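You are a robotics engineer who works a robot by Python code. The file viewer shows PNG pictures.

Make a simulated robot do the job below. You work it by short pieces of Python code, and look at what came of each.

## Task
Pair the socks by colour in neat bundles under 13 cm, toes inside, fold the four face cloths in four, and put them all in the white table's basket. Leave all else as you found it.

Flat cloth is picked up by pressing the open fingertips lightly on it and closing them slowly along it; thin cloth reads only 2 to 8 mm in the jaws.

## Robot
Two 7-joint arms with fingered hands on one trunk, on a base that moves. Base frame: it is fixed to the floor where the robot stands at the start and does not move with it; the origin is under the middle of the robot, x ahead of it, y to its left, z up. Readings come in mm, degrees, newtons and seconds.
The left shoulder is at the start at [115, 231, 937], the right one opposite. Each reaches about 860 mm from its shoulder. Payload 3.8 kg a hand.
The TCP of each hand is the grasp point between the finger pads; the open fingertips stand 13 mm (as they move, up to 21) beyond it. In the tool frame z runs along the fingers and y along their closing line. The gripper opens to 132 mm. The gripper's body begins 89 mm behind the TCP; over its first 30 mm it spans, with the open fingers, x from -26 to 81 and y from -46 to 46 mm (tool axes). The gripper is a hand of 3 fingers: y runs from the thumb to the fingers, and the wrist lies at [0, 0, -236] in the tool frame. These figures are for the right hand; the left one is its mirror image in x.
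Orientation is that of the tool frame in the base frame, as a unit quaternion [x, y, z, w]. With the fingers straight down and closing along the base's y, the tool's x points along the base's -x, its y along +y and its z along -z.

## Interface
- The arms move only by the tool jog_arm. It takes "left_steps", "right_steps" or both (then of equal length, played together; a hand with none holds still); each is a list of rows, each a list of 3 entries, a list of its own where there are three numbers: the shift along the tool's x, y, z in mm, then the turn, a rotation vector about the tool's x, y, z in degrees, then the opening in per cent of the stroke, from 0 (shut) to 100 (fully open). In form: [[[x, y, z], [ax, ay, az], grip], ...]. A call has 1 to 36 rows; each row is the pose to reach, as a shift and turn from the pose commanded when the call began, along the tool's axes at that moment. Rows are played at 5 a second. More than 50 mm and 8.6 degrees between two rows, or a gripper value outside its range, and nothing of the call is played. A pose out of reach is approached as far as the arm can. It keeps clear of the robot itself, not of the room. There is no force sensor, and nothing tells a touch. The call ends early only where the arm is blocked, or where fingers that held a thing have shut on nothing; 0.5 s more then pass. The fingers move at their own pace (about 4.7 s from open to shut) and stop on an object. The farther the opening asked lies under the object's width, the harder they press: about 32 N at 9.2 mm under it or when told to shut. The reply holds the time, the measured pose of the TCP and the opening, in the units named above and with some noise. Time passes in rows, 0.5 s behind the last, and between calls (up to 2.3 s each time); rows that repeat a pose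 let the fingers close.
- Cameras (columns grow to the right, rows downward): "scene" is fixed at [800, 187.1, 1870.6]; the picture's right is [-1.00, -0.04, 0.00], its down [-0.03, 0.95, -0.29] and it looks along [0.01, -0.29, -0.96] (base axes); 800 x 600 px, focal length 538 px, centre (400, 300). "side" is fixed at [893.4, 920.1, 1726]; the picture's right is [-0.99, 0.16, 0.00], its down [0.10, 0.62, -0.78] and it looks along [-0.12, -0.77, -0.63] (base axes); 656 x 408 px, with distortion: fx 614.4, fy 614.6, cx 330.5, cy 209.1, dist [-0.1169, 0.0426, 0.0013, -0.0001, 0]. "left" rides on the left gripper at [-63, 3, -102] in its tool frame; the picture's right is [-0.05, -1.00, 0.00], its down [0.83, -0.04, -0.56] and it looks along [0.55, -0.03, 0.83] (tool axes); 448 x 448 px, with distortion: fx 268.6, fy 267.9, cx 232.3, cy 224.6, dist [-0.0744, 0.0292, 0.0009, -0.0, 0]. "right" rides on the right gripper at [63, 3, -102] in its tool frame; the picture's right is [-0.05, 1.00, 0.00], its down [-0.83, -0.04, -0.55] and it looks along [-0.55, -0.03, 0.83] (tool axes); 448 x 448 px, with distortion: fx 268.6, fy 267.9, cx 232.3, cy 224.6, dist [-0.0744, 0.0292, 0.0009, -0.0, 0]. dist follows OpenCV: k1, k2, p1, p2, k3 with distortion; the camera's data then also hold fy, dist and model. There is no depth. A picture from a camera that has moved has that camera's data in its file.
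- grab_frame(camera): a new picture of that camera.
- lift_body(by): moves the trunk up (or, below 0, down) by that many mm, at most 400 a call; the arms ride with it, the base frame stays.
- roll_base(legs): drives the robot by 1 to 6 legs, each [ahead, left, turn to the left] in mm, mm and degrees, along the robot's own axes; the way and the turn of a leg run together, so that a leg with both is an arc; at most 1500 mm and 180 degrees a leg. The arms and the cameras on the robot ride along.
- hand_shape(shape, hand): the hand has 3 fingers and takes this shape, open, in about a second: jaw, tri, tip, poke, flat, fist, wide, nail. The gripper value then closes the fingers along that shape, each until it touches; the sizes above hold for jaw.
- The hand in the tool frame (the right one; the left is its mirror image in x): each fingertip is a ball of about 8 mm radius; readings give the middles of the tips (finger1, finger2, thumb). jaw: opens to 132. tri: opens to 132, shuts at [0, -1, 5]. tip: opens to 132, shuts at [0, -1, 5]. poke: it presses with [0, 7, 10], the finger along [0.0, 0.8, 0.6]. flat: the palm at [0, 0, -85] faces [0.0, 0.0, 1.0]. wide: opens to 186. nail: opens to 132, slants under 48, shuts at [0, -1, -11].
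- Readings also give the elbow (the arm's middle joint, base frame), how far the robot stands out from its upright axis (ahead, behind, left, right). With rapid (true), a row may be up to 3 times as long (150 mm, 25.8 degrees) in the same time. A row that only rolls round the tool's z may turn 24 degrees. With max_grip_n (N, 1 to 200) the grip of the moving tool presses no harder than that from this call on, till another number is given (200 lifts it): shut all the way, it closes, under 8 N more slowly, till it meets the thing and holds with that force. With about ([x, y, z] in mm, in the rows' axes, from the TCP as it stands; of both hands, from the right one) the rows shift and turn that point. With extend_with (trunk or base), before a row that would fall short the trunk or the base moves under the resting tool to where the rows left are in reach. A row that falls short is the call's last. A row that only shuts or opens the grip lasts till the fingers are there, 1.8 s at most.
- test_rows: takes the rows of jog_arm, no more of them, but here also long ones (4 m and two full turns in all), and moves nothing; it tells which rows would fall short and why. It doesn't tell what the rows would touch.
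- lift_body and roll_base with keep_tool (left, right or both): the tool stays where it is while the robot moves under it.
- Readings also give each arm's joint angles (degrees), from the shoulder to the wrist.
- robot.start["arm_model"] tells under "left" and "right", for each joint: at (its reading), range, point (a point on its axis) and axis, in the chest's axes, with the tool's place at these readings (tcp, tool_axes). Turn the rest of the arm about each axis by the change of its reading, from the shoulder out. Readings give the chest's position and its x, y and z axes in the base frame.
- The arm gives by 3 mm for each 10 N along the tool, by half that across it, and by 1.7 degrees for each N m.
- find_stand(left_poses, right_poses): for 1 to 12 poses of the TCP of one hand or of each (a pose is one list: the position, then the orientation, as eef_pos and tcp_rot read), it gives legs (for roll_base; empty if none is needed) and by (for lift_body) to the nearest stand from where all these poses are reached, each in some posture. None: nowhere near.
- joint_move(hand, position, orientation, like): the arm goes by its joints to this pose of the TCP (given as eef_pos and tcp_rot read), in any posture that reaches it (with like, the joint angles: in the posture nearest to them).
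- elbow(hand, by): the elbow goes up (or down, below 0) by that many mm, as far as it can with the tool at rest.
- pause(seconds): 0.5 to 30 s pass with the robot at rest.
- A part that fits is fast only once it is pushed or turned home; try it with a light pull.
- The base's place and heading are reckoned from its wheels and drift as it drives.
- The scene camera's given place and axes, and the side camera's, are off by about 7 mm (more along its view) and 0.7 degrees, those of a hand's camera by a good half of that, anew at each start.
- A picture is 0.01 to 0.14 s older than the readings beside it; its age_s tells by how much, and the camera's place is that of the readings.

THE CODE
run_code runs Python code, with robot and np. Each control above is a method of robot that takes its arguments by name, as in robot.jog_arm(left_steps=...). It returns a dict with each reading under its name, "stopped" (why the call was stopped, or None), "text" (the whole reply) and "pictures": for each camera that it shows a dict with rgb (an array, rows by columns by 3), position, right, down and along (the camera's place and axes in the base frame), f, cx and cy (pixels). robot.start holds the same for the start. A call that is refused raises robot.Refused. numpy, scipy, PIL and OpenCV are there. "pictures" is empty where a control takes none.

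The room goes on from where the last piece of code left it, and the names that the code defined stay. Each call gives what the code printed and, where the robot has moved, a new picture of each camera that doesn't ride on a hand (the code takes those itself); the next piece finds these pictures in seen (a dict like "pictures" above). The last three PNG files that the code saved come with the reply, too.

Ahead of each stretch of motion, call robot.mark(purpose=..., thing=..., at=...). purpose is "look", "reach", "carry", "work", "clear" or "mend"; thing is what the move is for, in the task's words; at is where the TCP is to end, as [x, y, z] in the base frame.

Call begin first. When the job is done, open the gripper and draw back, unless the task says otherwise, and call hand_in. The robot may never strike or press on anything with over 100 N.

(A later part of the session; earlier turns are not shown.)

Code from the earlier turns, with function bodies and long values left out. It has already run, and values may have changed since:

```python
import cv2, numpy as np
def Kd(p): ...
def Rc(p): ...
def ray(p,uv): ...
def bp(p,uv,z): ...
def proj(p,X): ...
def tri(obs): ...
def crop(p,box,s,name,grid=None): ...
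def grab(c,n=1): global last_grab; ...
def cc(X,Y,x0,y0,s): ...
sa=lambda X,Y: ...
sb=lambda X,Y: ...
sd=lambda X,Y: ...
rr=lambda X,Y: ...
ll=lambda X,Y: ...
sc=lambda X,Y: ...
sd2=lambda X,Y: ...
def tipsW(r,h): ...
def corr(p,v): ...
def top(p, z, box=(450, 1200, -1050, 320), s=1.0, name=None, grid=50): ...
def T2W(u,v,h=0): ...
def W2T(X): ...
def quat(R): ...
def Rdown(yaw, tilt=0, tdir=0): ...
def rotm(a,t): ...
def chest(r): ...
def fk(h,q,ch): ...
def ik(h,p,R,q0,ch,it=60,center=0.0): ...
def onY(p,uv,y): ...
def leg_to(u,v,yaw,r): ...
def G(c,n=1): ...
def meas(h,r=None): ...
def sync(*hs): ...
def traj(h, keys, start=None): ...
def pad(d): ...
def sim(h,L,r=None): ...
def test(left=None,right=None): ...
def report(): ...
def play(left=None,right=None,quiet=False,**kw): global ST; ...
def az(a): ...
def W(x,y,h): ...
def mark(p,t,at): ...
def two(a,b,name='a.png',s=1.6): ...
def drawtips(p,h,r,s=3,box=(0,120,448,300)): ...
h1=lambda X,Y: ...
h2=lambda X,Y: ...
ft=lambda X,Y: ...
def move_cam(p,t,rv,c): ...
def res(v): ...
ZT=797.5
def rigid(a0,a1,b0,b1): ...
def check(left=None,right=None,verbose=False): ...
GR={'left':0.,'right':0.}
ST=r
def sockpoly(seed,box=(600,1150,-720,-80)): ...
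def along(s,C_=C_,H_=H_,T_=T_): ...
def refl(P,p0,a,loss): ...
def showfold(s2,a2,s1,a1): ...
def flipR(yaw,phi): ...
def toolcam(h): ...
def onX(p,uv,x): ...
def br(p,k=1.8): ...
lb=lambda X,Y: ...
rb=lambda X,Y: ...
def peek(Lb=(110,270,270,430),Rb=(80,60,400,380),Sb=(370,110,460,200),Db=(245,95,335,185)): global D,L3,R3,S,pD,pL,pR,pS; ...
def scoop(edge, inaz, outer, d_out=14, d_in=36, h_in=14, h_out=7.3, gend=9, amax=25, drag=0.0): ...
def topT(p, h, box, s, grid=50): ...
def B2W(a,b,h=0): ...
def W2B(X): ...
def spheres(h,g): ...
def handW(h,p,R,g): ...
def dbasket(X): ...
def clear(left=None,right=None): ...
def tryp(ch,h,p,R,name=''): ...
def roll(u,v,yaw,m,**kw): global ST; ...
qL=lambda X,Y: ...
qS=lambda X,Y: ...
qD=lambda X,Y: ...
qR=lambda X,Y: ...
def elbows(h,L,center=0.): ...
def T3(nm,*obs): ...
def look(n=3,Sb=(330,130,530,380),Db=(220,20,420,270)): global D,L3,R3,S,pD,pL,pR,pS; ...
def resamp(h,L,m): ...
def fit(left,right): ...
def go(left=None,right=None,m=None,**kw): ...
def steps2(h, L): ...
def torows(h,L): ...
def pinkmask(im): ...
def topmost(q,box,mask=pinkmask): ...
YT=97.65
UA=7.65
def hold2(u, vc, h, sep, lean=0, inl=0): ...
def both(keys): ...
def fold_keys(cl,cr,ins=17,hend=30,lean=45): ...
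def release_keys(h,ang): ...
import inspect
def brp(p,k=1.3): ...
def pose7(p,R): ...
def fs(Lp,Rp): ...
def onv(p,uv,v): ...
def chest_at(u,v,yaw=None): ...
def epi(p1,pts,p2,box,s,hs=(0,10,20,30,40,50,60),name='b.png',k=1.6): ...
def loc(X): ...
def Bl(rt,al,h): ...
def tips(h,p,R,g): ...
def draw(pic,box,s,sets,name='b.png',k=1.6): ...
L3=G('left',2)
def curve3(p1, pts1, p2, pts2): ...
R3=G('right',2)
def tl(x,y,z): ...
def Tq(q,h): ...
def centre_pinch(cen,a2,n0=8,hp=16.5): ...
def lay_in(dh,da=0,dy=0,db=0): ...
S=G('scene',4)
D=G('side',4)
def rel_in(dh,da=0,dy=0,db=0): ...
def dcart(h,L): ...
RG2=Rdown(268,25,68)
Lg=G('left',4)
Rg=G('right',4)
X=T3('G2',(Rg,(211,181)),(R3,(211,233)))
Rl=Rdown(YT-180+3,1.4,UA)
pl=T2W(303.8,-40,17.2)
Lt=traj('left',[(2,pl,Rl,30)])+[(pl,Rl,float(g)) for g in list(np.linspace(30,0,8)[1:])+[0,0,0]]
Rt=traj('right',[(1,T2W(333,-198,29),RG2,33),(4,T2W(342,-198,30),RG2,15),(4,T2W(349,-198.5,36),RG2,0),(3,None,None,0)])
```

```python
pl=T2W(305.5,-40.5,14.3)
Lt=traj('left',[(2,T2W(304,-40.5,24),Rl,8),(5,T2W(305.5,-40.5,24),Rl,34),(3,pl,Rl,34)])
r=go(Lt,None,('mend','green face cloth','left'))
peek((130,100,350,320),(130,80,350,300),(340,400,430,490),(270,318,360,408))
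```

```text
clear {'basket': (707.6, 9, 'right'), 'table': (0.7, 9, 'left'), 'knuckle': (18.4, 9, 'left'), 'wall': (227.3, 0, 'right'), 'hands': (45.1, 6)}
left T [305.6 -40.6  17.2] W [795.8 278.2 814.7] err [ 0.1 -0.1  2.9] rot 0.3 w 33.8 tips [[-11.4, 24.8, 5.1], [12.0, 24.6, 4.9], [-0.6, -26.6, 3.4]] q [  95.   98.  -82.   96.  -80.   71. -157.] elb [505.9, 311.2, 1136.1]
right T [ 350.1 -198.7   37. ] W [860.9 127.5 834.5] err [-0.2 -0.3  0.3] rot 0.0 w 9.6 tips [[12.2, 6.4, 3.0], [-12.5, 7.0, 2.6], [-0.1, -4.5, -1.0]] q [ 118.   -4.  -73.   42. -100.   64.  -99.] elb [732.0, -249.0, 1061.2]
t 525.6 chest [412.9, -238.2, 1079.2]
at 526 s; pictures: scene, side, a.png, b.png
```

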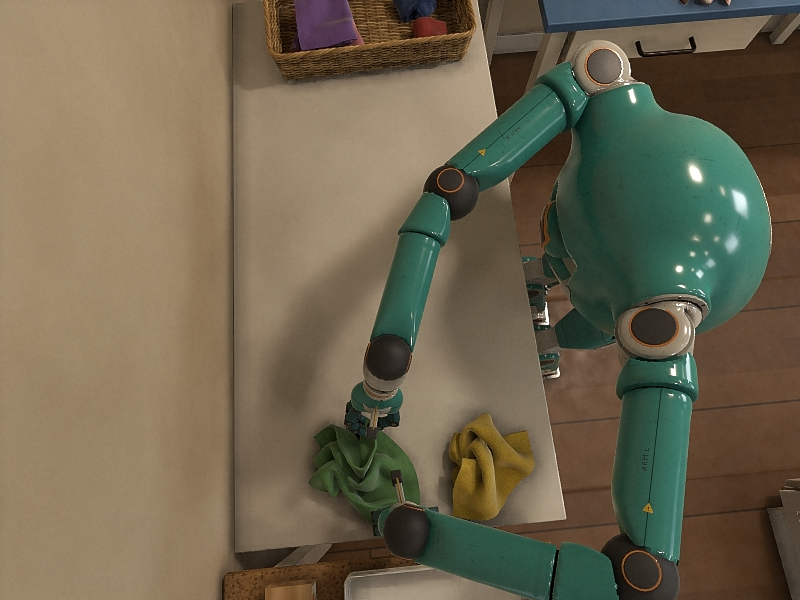

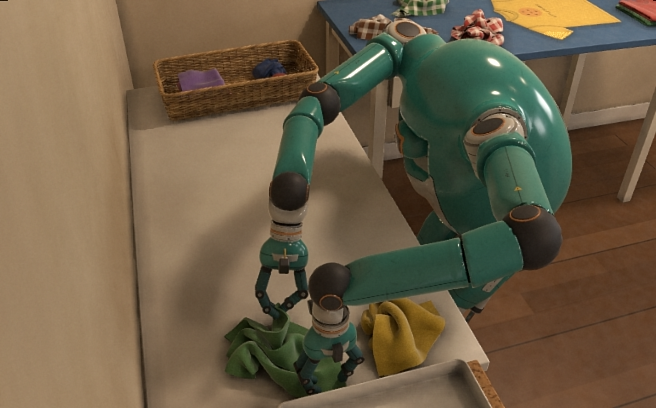

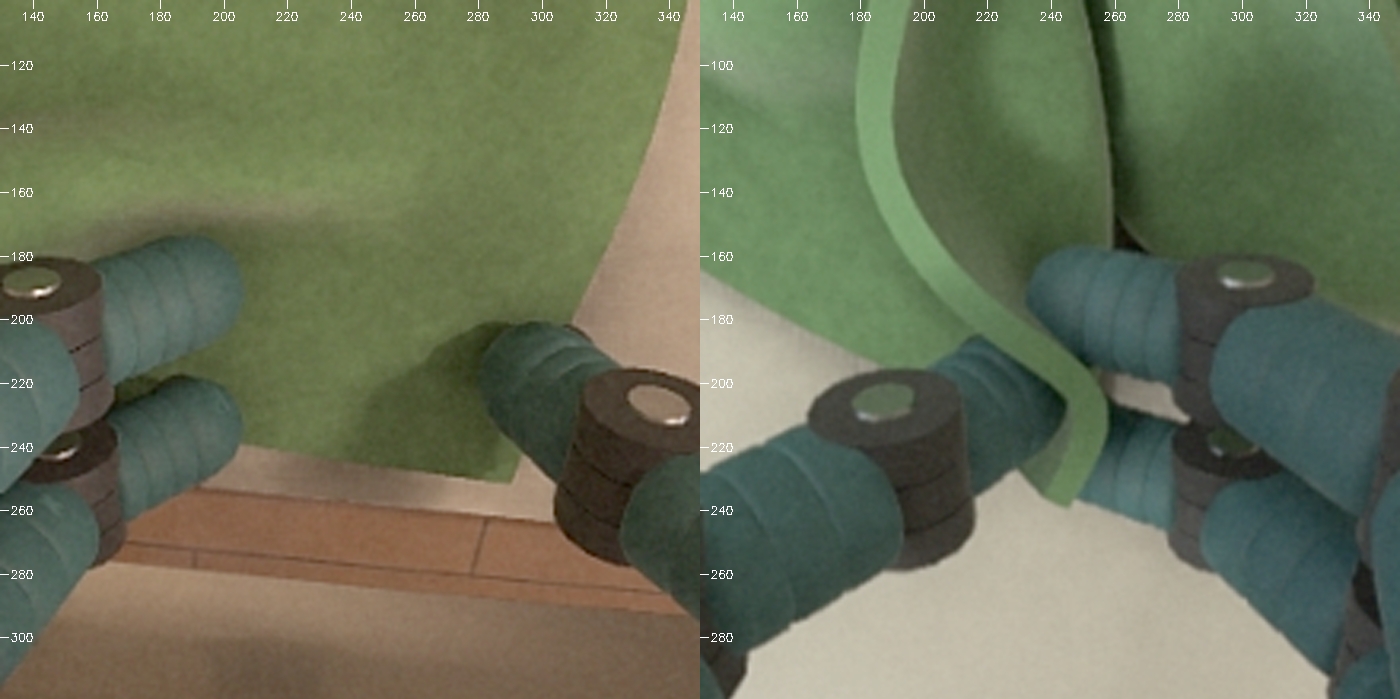

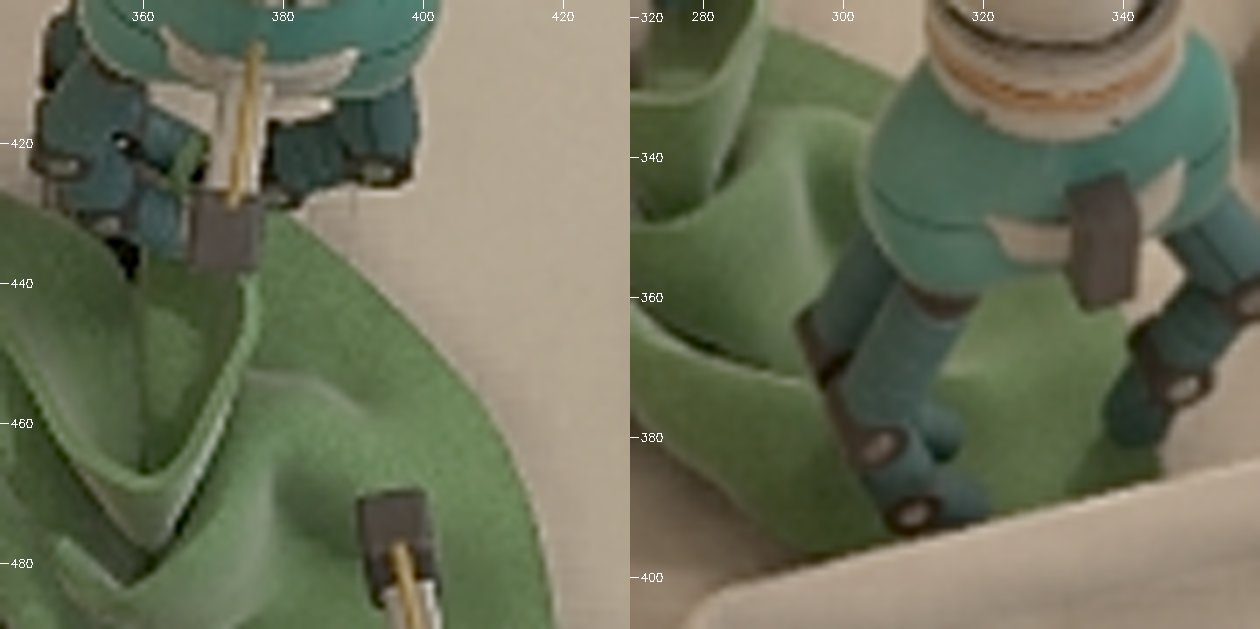

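```python
Lt=[(pl,Rl,float(g)) for g in (30.8,27.6,24.4,21.2,18)]
r=go(Lt,None,('mend','green face cloth','left'))
peek((130,100,350,320),(130,80,350,300),(340,400,430,490),(270,318,360,408))
```

```text
clear {'basket': (707.6, 4, 'right'), 'table': (0.7, 0, 'left'), 'knuckle': (18.4, 0, 'left'), 'wall': (227.3, 0, 'right'), 'hands': (48.9, 0)}
left T [305.7 -40.8  15.8] W [795.9 278.1 813.3] err [ 0.2 -0.2  1.5] rot 0.3 w 14.8 tips [[-11.9, 11.9, 4.5], [12.6, 12.2, 4.0], [0.7, -11.5, 1.4]] q [  95.   97.  -82.   96.  -80.   71. -157.] elb [505.9, 311.2, 1136.1]
right T [ 350.2 -198.5   36.8] W [861.  127.7 834.3] err [-0.1 -0.1  0.1] rot 0.0 w 9.6 tips [[12.2, 6.4, 3.0], [-12.5, 7.0, 2.6], [-0.1, -4.5, -1.0]] q [ 118.   -4.  -73.   42. -100.   64.  -99.] elb [732.0, -249.0, 1061.2]
t 527.3 chest [413.2, -237.9, 1079.1]
at 527 s; pictures: scene, side, a.png, b.png
```

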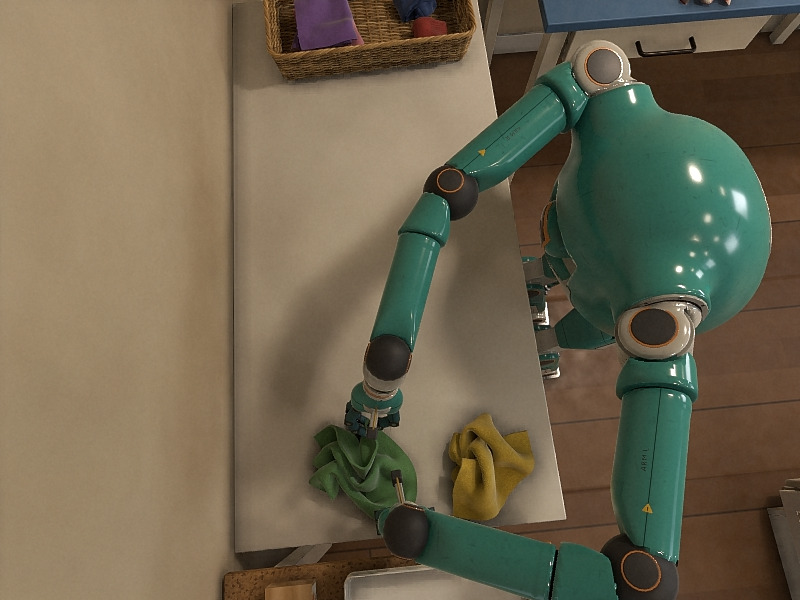

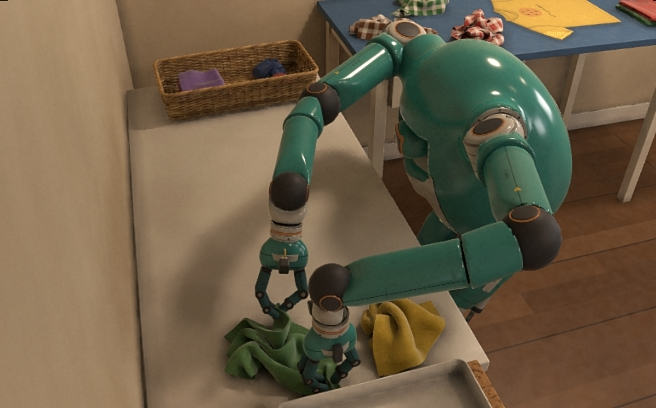

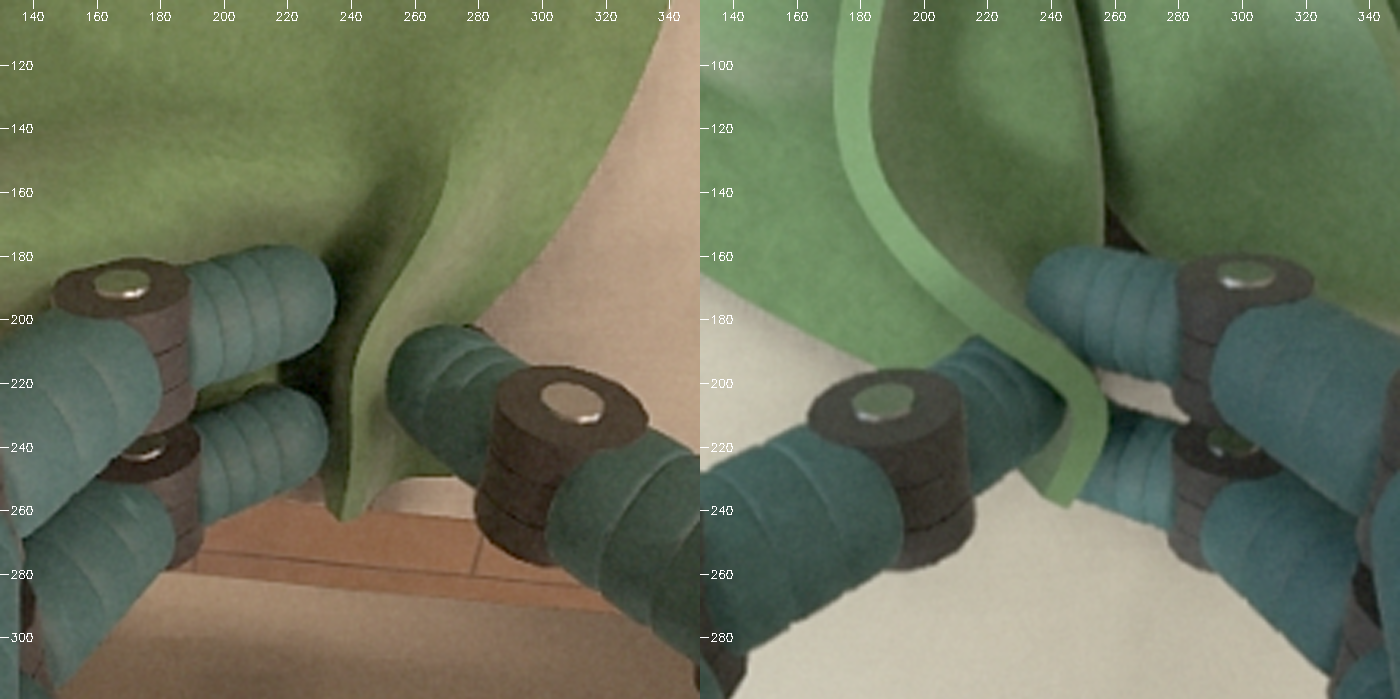

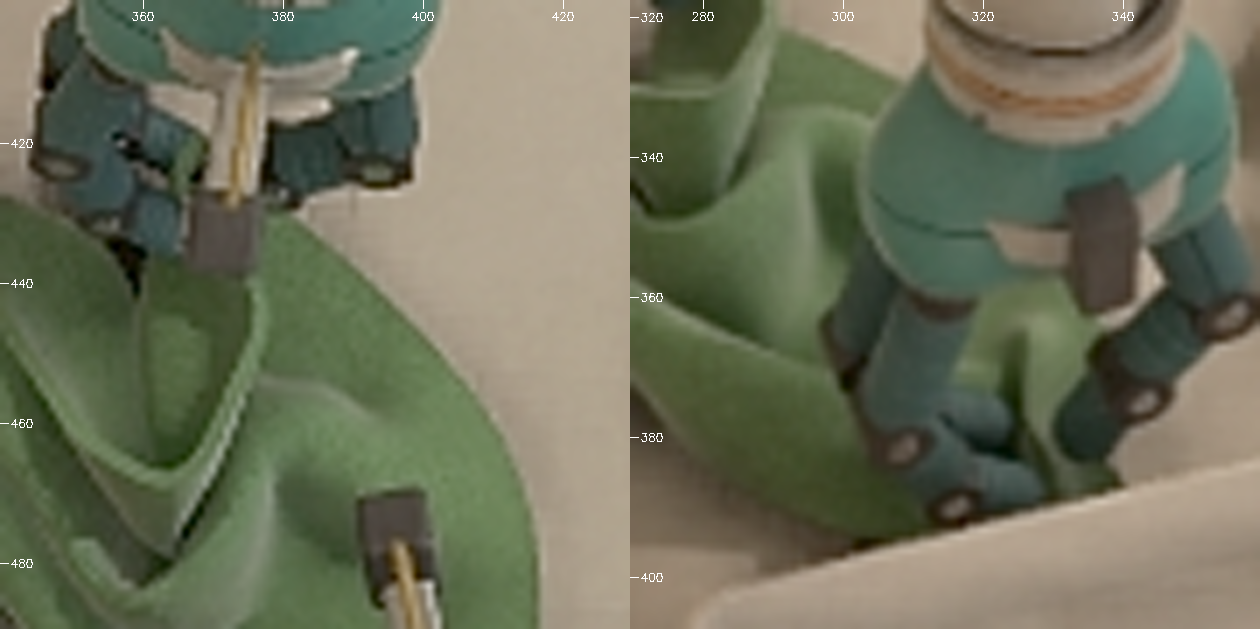

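```python
Lt=[(pl,Rl,float(g)) for g in (14,10,6,2,0,0)]
r=go(Lt,None,('mend','green face cloth','left'))
assert ST['left_width']>3
Lt=traj('left',[(4,T2W(312,-50,70),Rdown(YT-180+2,2,UA),0),(8,T2W(325,-130,190),Rdown(YT-180,6,UA),0)])
Rt=traj('right',[(4,T2W(350,-220,90),Rdown(243,26,72),0),(8,T2W(345,-335,195),Rdown(185,34,82),0)])
Lt,Rt=fit(Lt,Rt); print(dcart('left',Lt),[round(np.linalg.norm(a[0]-b[0])) for a,b in zip(Lt,Rt)])
r=go(Lt,Rt,('work','green face cloth'))
look(1,(290,280,470,520),(190,140,390,400))
```

```text
clear {'basket': (707.6, 5, 'right'), 'table': (0.9, 0, 'left'), 'knuckle': (18.6, 0, 'left'), 'wall': (227.3, 0, 'right'), 'hands': (48.9, 0)}
left T [305.3 -40.7  15.3] W [795.5 278.1 812.8] err [-0.2 -0.2  1. ] rot 0.3 w 9.4 tips [[-12.0, 7.2, 3.6], [11.6, 8.4, 2.9], [-0.5, -7.7, 1.2]] q [  95.   98.  -82.   96.  -80.   71. -157.] elb [505.8, 311.9, 1135.9]
right T [ 350.2 -198.5   36.8] W [861.  127.7 834.3] err [-0.1 -0.1  0.1] rot 0.0 w 9.6 tips [[12.2, 6.4, 3.0], [-12.5, 7.0, 2.6], [-0.1, -4.5, -1.0]] q [ 118.   -4.  -73.   42. -100.   64.  -99.] elb [732.0, -249.0, 1061.2]
t 529.0 chest [413.2, -237.9, 1079.1]
42.7 [167, 169, 172, 175, 179, 183, 188, 193, 197, 201, 204, 206]
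clear {'basket': (586.9, 11, 'right'), 'table': (11.0, 0, 'left'), 'knuckle': (28.5, 0, 'left'), 'wall': (204.4, 10, 'right'), 'hands': (55.8, 0)}
left T [ 324.7 -129.8  190.1] W [826.6 192.4 987.6] err [-0.3  0.2  0.1] rot 0.3 w 9.0 tips [[-12.0, 7.2, 3.6], [11.6, 8.4, 2.9], [-0.4, -6.7, 1.7]] q [ 114.   94.  -71.  101.  -77.   94. -146.] elb [529.0, 297.1, 1171.1]
right T [ 345.3 -335.1  195.1] W [874.3  -8.4 992.6] err [ 0.3 -0.1  0.1] rot 0.3 w 8.8 tips [[12.2, 6.4, 3.0], [-11.9, 7.1, 2.3], [0.0, -2.2, -1.6]] q [115.  30. -58.  84. -93.  73.  -8.] elb [810.9, -420.9, 1102.9]
t 531.8 chest [413.4, -237.8, 1078.7]
at 532 s; pictures: scene, side, a.png, b.png
```

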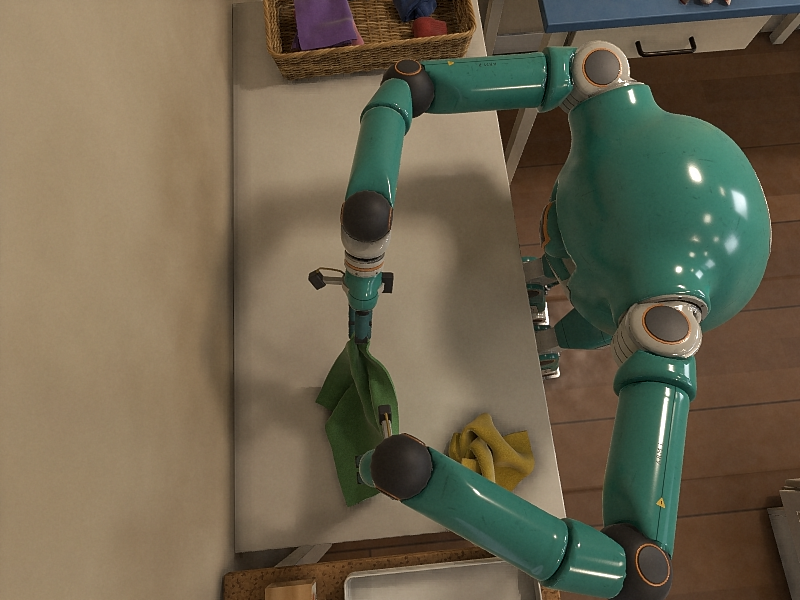

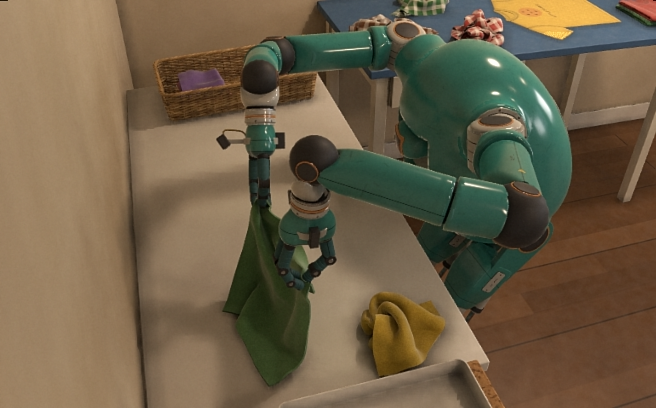

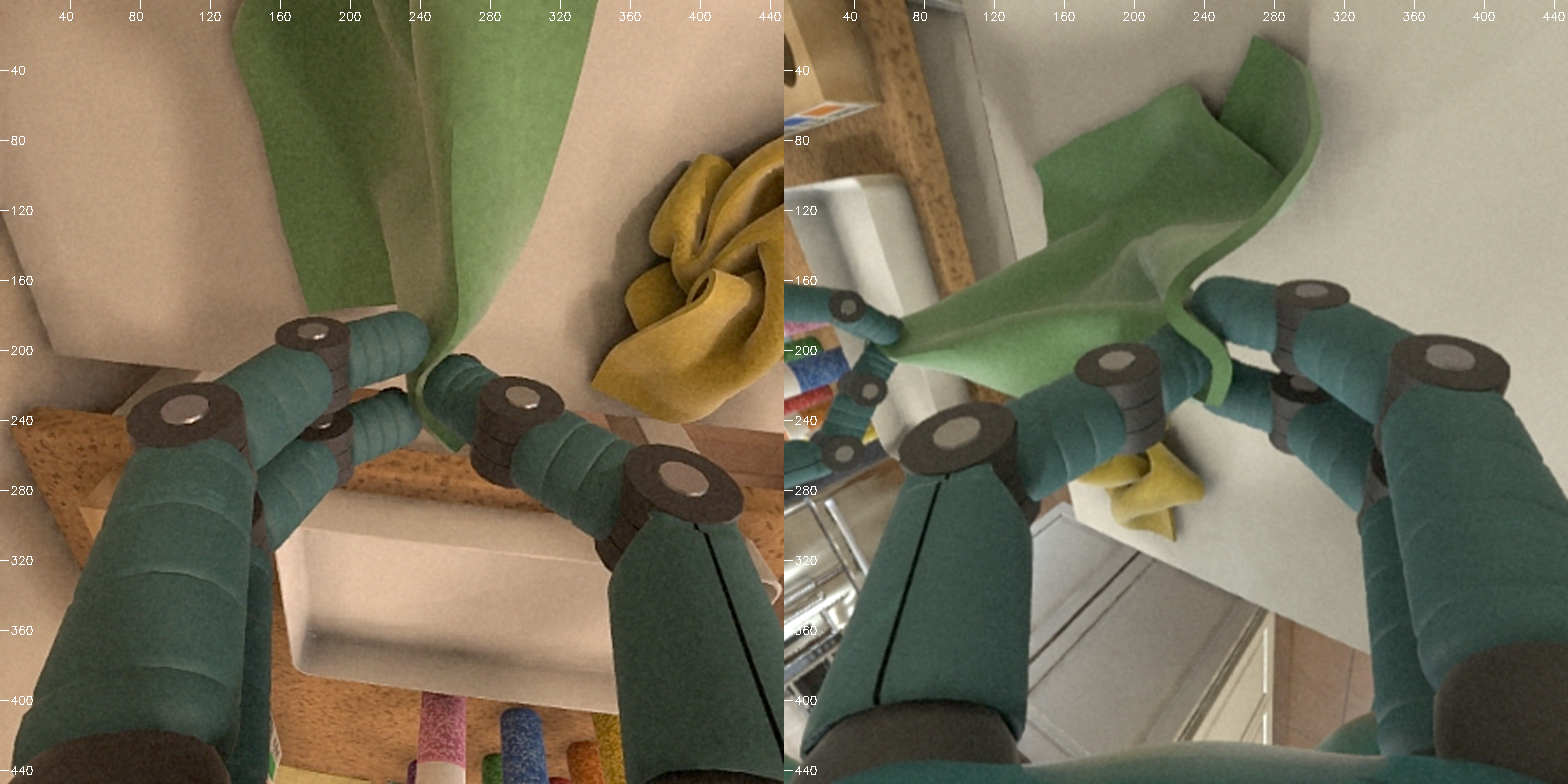

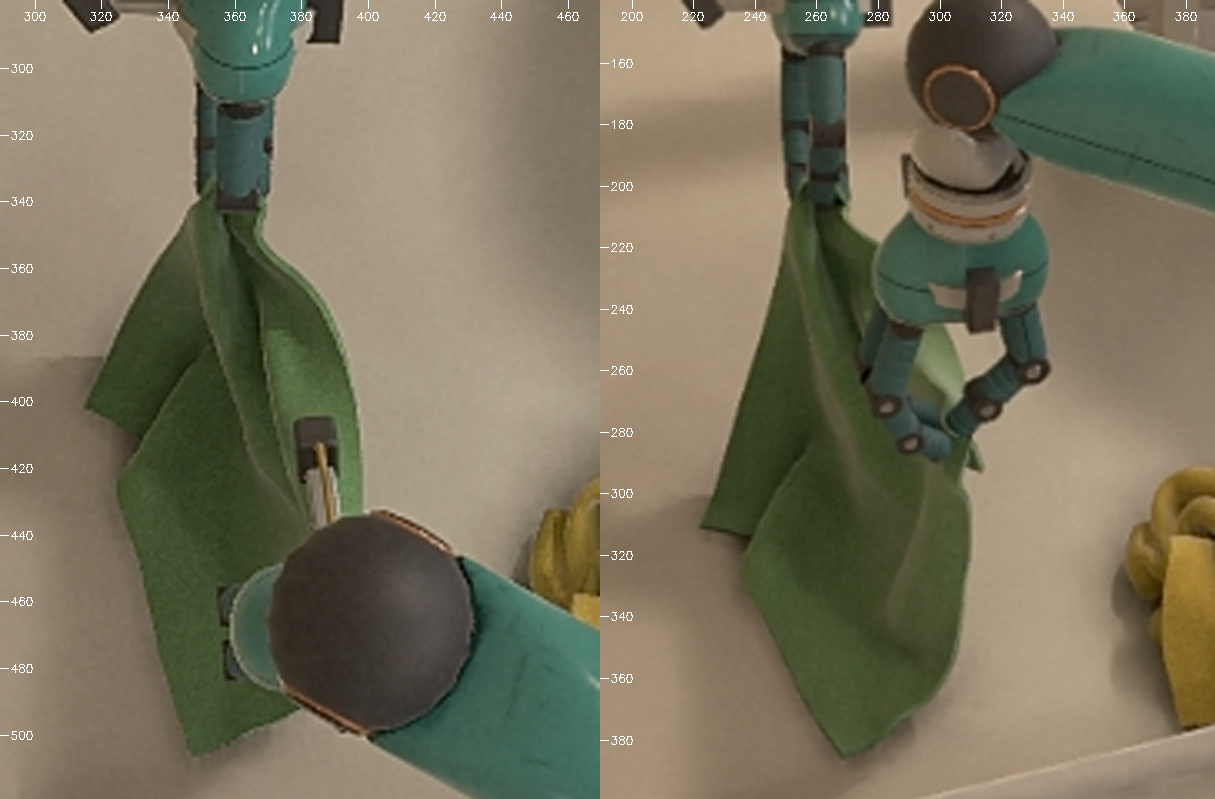

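```python
Lt=traj('left',[(6,T2W(320,-250,305),Rdown(YT-180,10,UA),0),(8,T2W(292,-413,328),Rdown(YT-180,12,UA),0)])
Rt=traj('right',[(6,T2W(328,-472,308),Rdown(145,40,88),0),(8,T2W(292,-647,330),Rdown(YT,45,92),0)])
Lt,Rt=fit(Lt,Rt); print([round(np.linalg.norm(a[0]-b[0])) for a,b in zip(Lt,Rt)])
elbows('left',Lt);elbows('right',Rt)
r=go(Lt,Rt,('work','green face cloth'))
look(1,(300,100,460,320),(190,20,350,240))
```

```text
[208, 210, 213, 216, 220, 222, 224, 226, 228, 230, 231, 233, 233, 234]
left lowest elbow 0 [ 48.    9.9 376.6] [ 115.   93.  -70.  102.  -77.   95. -143.] max err 0.0
right lowest elbow 0 [ 227.5 -751.5  307.4] [115.  33. -56.  86. -91.  74.  -2.] max err 0.0
clear {'basket': (345.8, 13, 'right'), 'table': (190.3, 0, 'left'), 'knuckle': (196.6, 0, 'right'), 'wall': (206.2, 0, 'right'), 'hands': (111.0, 0)}
left T [ 292.  -412.5  327.8] W [ 831.8  -92.2 1125.3] err [-0.1  0.5 -0.2] rot 0.3 w 8.8 tips [[-12.0, 7.2, 3.6], [11.6, 8.4, 2.9], [-0.4, -6.7, 1.7]] q [ 141.   59.  -70.   98.  -70.  104. -106.] elb [660.9, 155.1, 1254.9]
right T [ 292.7 -646.7  330.5] W [ 863.7 -324.2 1128. ] err [0.7 0.4 0.5] rot 0.3 w 6.4 tips [[12.2, 6.4, 3.0], [-12.4, 6.1, 3.0], [0.0, -2.2, -1.6]] q [100.  80. -33. 102. -52.  83.  57.] elb [718.0, -690.2, 1132.0]
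t 535.8 chest [413.4, -237.5, 1079.0]
at 536 s; pictures: scene, side, a.png, b.png
```

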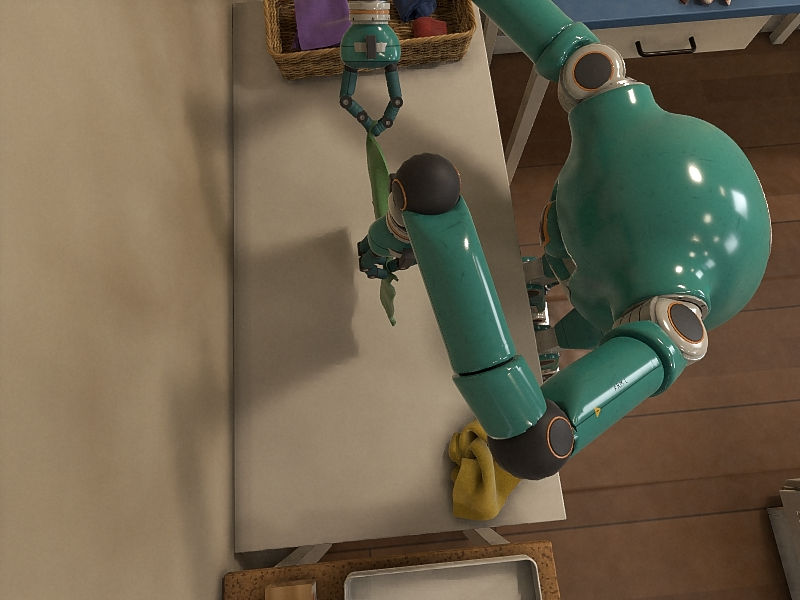

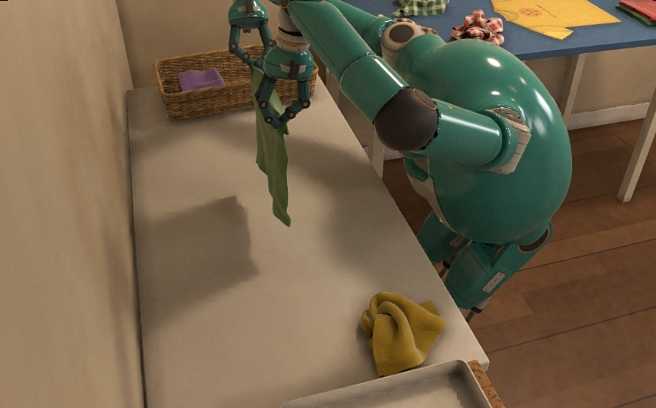

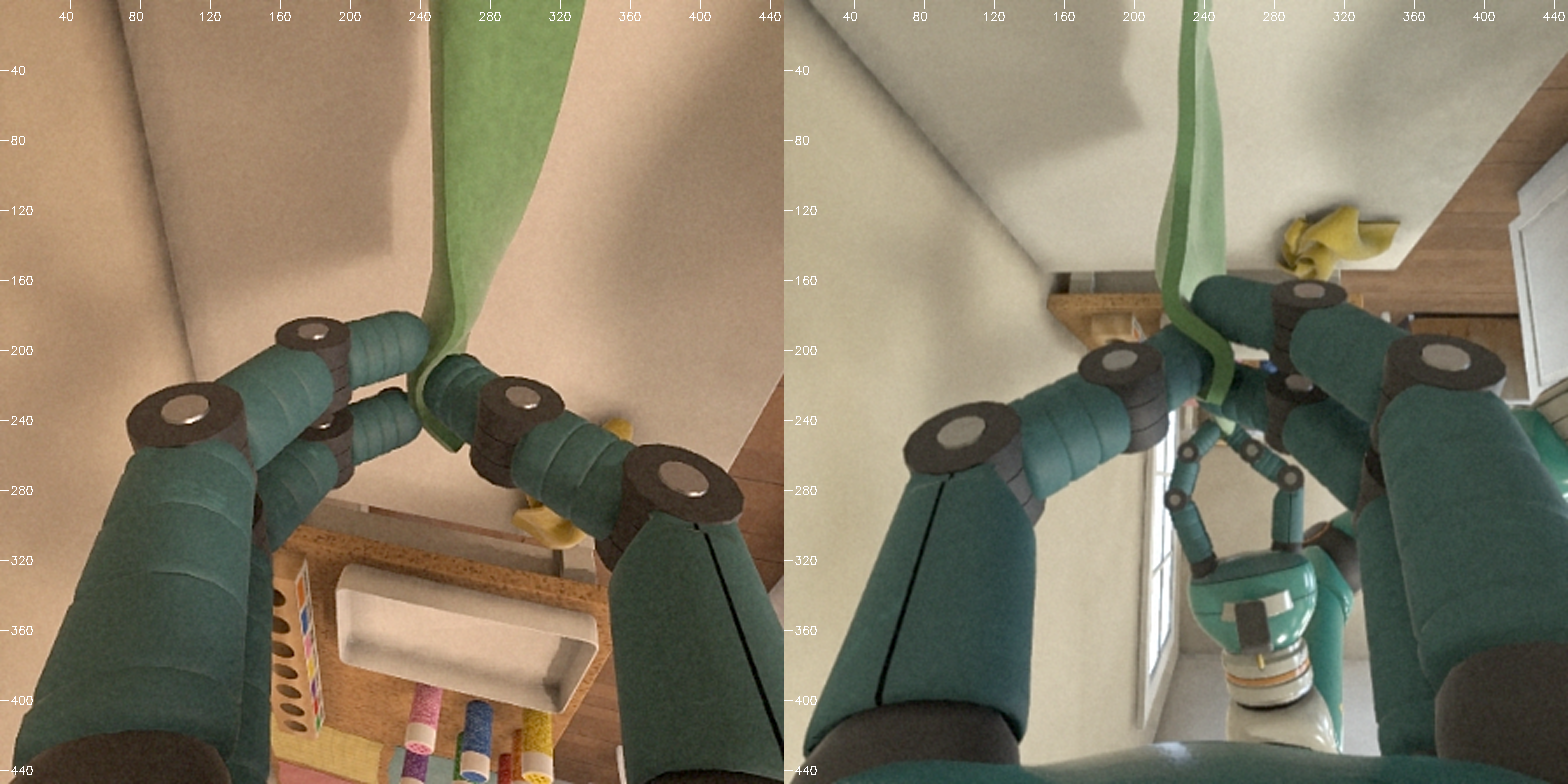

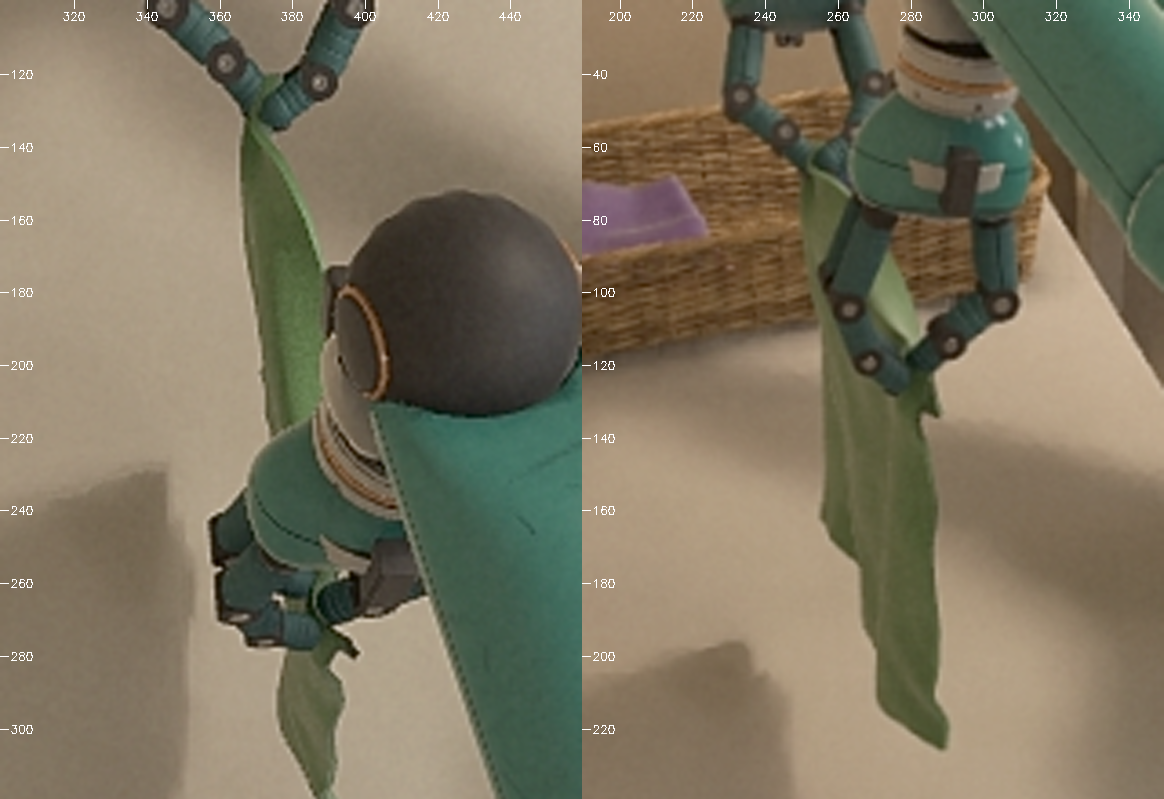

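```python
vc=-530; sp=236
keys=[(3,296,282,12),(3,340,232,10),(4,418,166,8),(3,462,134,10)]
Lt=traj('left',[(n,T2W(u,vc+sp/2,h-15),Rdown(YT-180,ln,UA),0) for n,u,h,ln in keys])
Rt=traj('right',[(n,T2W(u,vc-sp/2,h),Rdown(YT,45,90),0) for n,u,h,ln in keys])
elbows('left',Lt);elbows('right',Rt)
r=go(Lt,Rt,('work','green face cloth'))
look(2,(260,170,420,350),(160,110,340,290))
```

```text
left lowest elbow 12 [ 215.8 -194.5  344.4] [ 121.   45.  -81.   71.  -88.   84. -127.] max err 0.0
right lowest elbow 12 [ 166.8 -921.4  243.9] [ 91.  59. -44.  70. -67.  76.  27.] max err 0.0
clear {'basket': (235.0, 12, 'right'), 'table': (104.3, 12, 'left'), 'knuckle': (119.3, 12, 'left'), 'wall': (107.8, 12, 'right'), 'hands': (153.3, 3)}
left T [ 461.3 -412.4  118.5] W [999.6 -69.5 916. ] err [-0.6 -0.5 -0.5] rot 0.2 w 8.8 tips [[-12.0, 7.2, 3.6], [11.6, 8.4, 2.9], [-0.4, -6.7, 1.7]] q [ 121.   45.  -81.   71.  -87.   84. -127.] elb [727.1, 113.0, 1141.7]
right T [ 462.6 -646.8  133.5] W [1032.1 -301.7  931. ] err [ 0.4  1.2 -0.5] rot 0.3 w 6.2 tips [[12.2, 6.4, 3.0], [-12.4, 6.1, 3.0], [0.0, -2.2, -1.6]] q [ 91.  59. -44.  69. -67.  76.  27.] elb [775.9, -611.0, 1039.8]
t 541.6 chest [413.4, -237.5, 1078.1]
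at 542 s; pictures: scene, side, a.png, b.png
```

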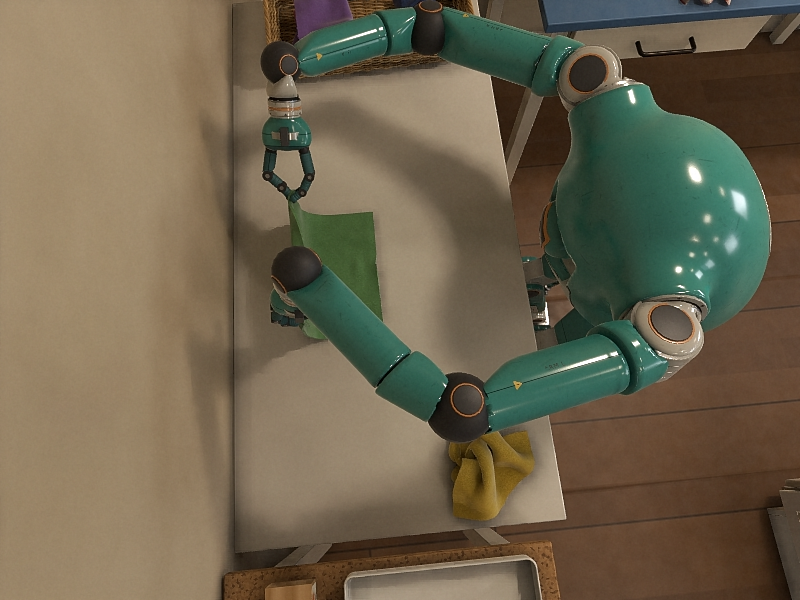

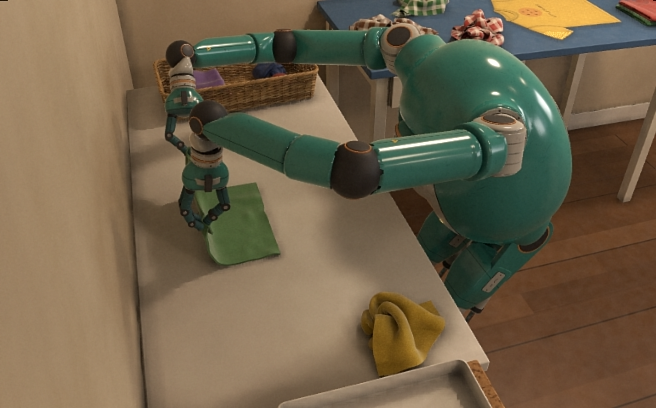

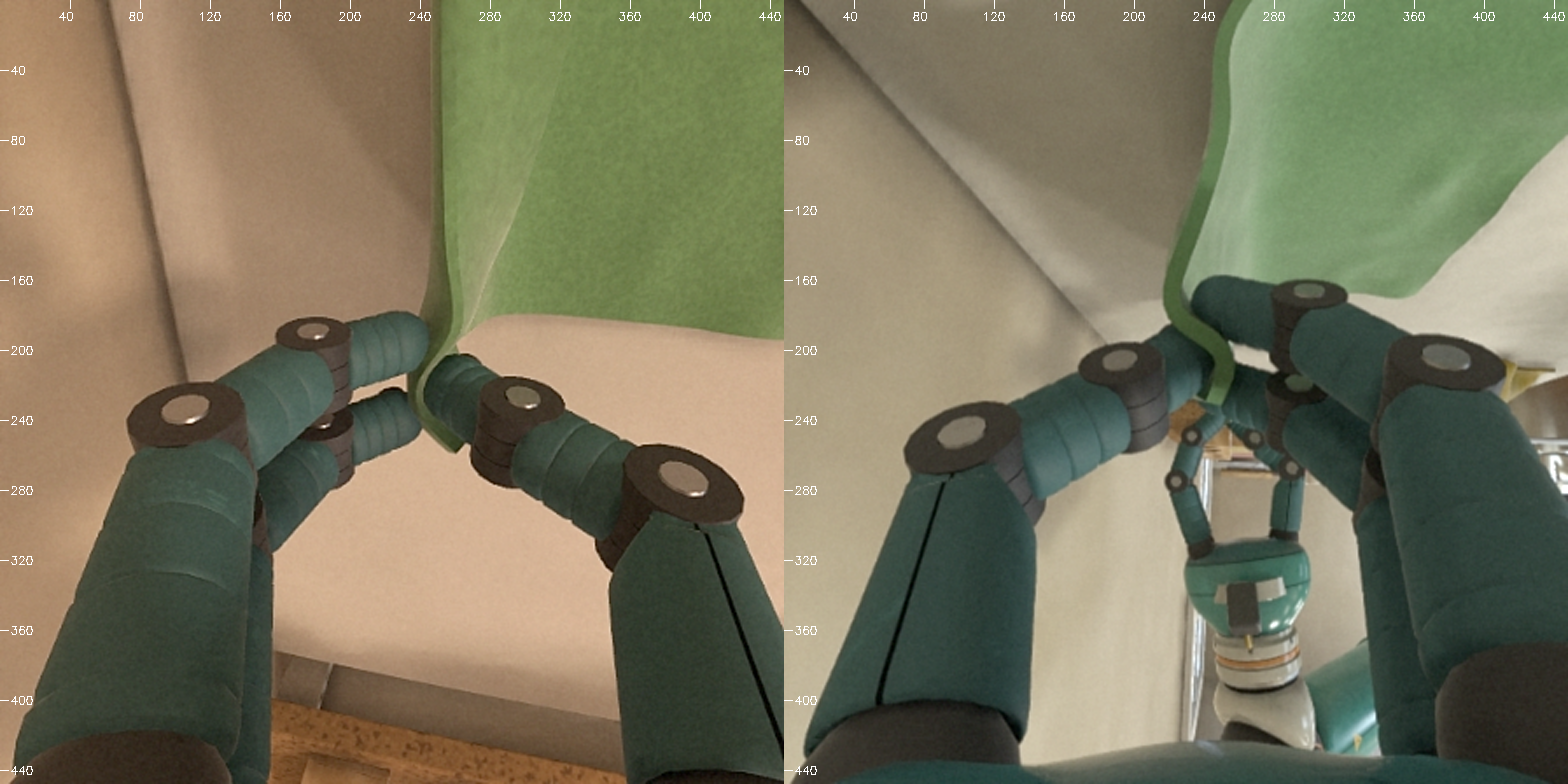

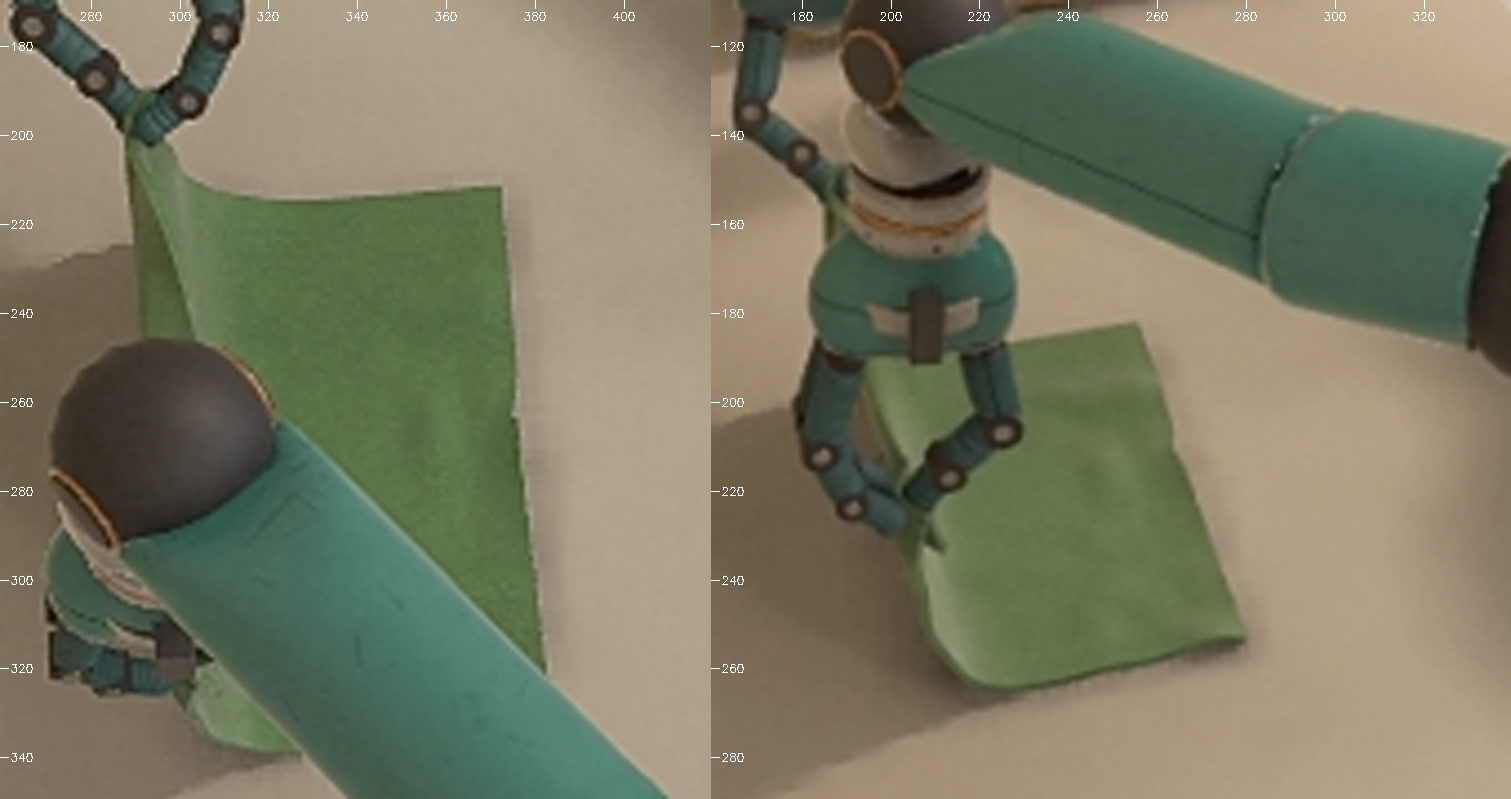

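```python
cr=W2T(bp(S,(372.5,211.5),ZT+4))[:2]+[0,-1.5]; print(cr,W2T(bp(D,(256,182),ZT+4)))
cl=W2T(bp(D,(279.5,253),ZT+4))[:2]+[0,2]; print(cl,W2T(bp(R3,(360,170),ZT+4)),np.linalg.norm(cl-cr))
ev=(cl-cr)/np.linalg.norm(cl-cr); eu=np.array([ev[1],-ev[0]]); ang=np.degrees(np.arctan2(eu[1],eu[0])); print(ang)
gl=cl+eu*45-ev*23; gr=cr+eu*19+ev*16
KL=[(3,Tq(gl+eu*66,108),Rdown(YT-180+ang,8,UA),0),(4,Tq(gl+eu*22,70),Rdown(YT-180+ang,5,UA),0),(3,Tq(gl-eu*3,40),Rdown(YT-180+ang,2,UA),0),(2,Tq(gl,23.5),Rdown(YT-180+ang,1.4,UA),0)]
KR=[(3,Tq(gr+eu*86,120),Rdown(113+ang,45,90+ang),0),(4,Tq(gr+eu*34,80),Rdown(140+ang,45,93+ang),0),(3,Tq(gr+eu*2,44),Rdown(162+ang,45,96+ang),0),(2,Tq(gr,30),Rdown(170+ang,45,96+ang),0)]
Lt=traj('left',KL);Rt=traj('right',KR)
print([round(np.linalg.norm(a[0]-b[0])) for a,b in zip(Lt,Rt)])
elbows('left',Lt);elbows('right',Rt)
r=go(Lt,Rt,('work','green face cloth'))
look(2,(290,180,430,350),(190,140,330,280))
```

```text
[ 307.5 -664.4] [ 307.  -663.9    4. ]
[ 308.2 -390. ] [ 304.4 -387.3    4. ] 274.44653492227974
-0.15984085404366855
[236, 236, 236, 236, 236, 236, 236, 236, 236, 236, 237, 237]
left lowest elbow 11 [ 207.5 -152.8  306.1] [ 112.   51.  -83.   94.  -88.   80. -112.] max err 0.0
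right lowest elbow 11 [  79.5 -990.7  179.1] [ 63.  68. -34. 102. -72.  65. -37.] max err 0.0
clear {'basket': (184.1, 11, 'right'), 'table': (9.3, 11, 'right'), 'knuckle': (11.2, 11, 'right'), 'wall': (121.3, 0, 'right'), 'hands': (148.8, 11)}
left T [ 352.9 -413.5   25.6] W [892.3 -85.  823.1] err [-0.2 -0.4  2.1] rot 0.2 w 8.8 tips [[-12.0, 7.2, 3.6], [11.7, 7.7, 2.8], [-0.4, -6.7, 1.7]] q [ 112.   51.  -84.   94.  -88.   80. -112.] elb [713.0, 153.9, 1106.0]
right T [ 325.9 -648.    30.1] W [ 896.8 -321.   827.6] err [-0.6  0.4  0.1] rot 0.3 w 6.0 tips [[12.1, 7.1, 3.8], [-12.4, 6.1, 3.0], [0.0, -2.2, -1.6]] q [ 63.  67. -34. 101. -72.  66. -37.] elb [697.9, -691.8, 977.0]
t 545.0 chest [412.4, -237.8, 1080.1]
at 545 s; pictures: scene, side, a.png, b.png
```

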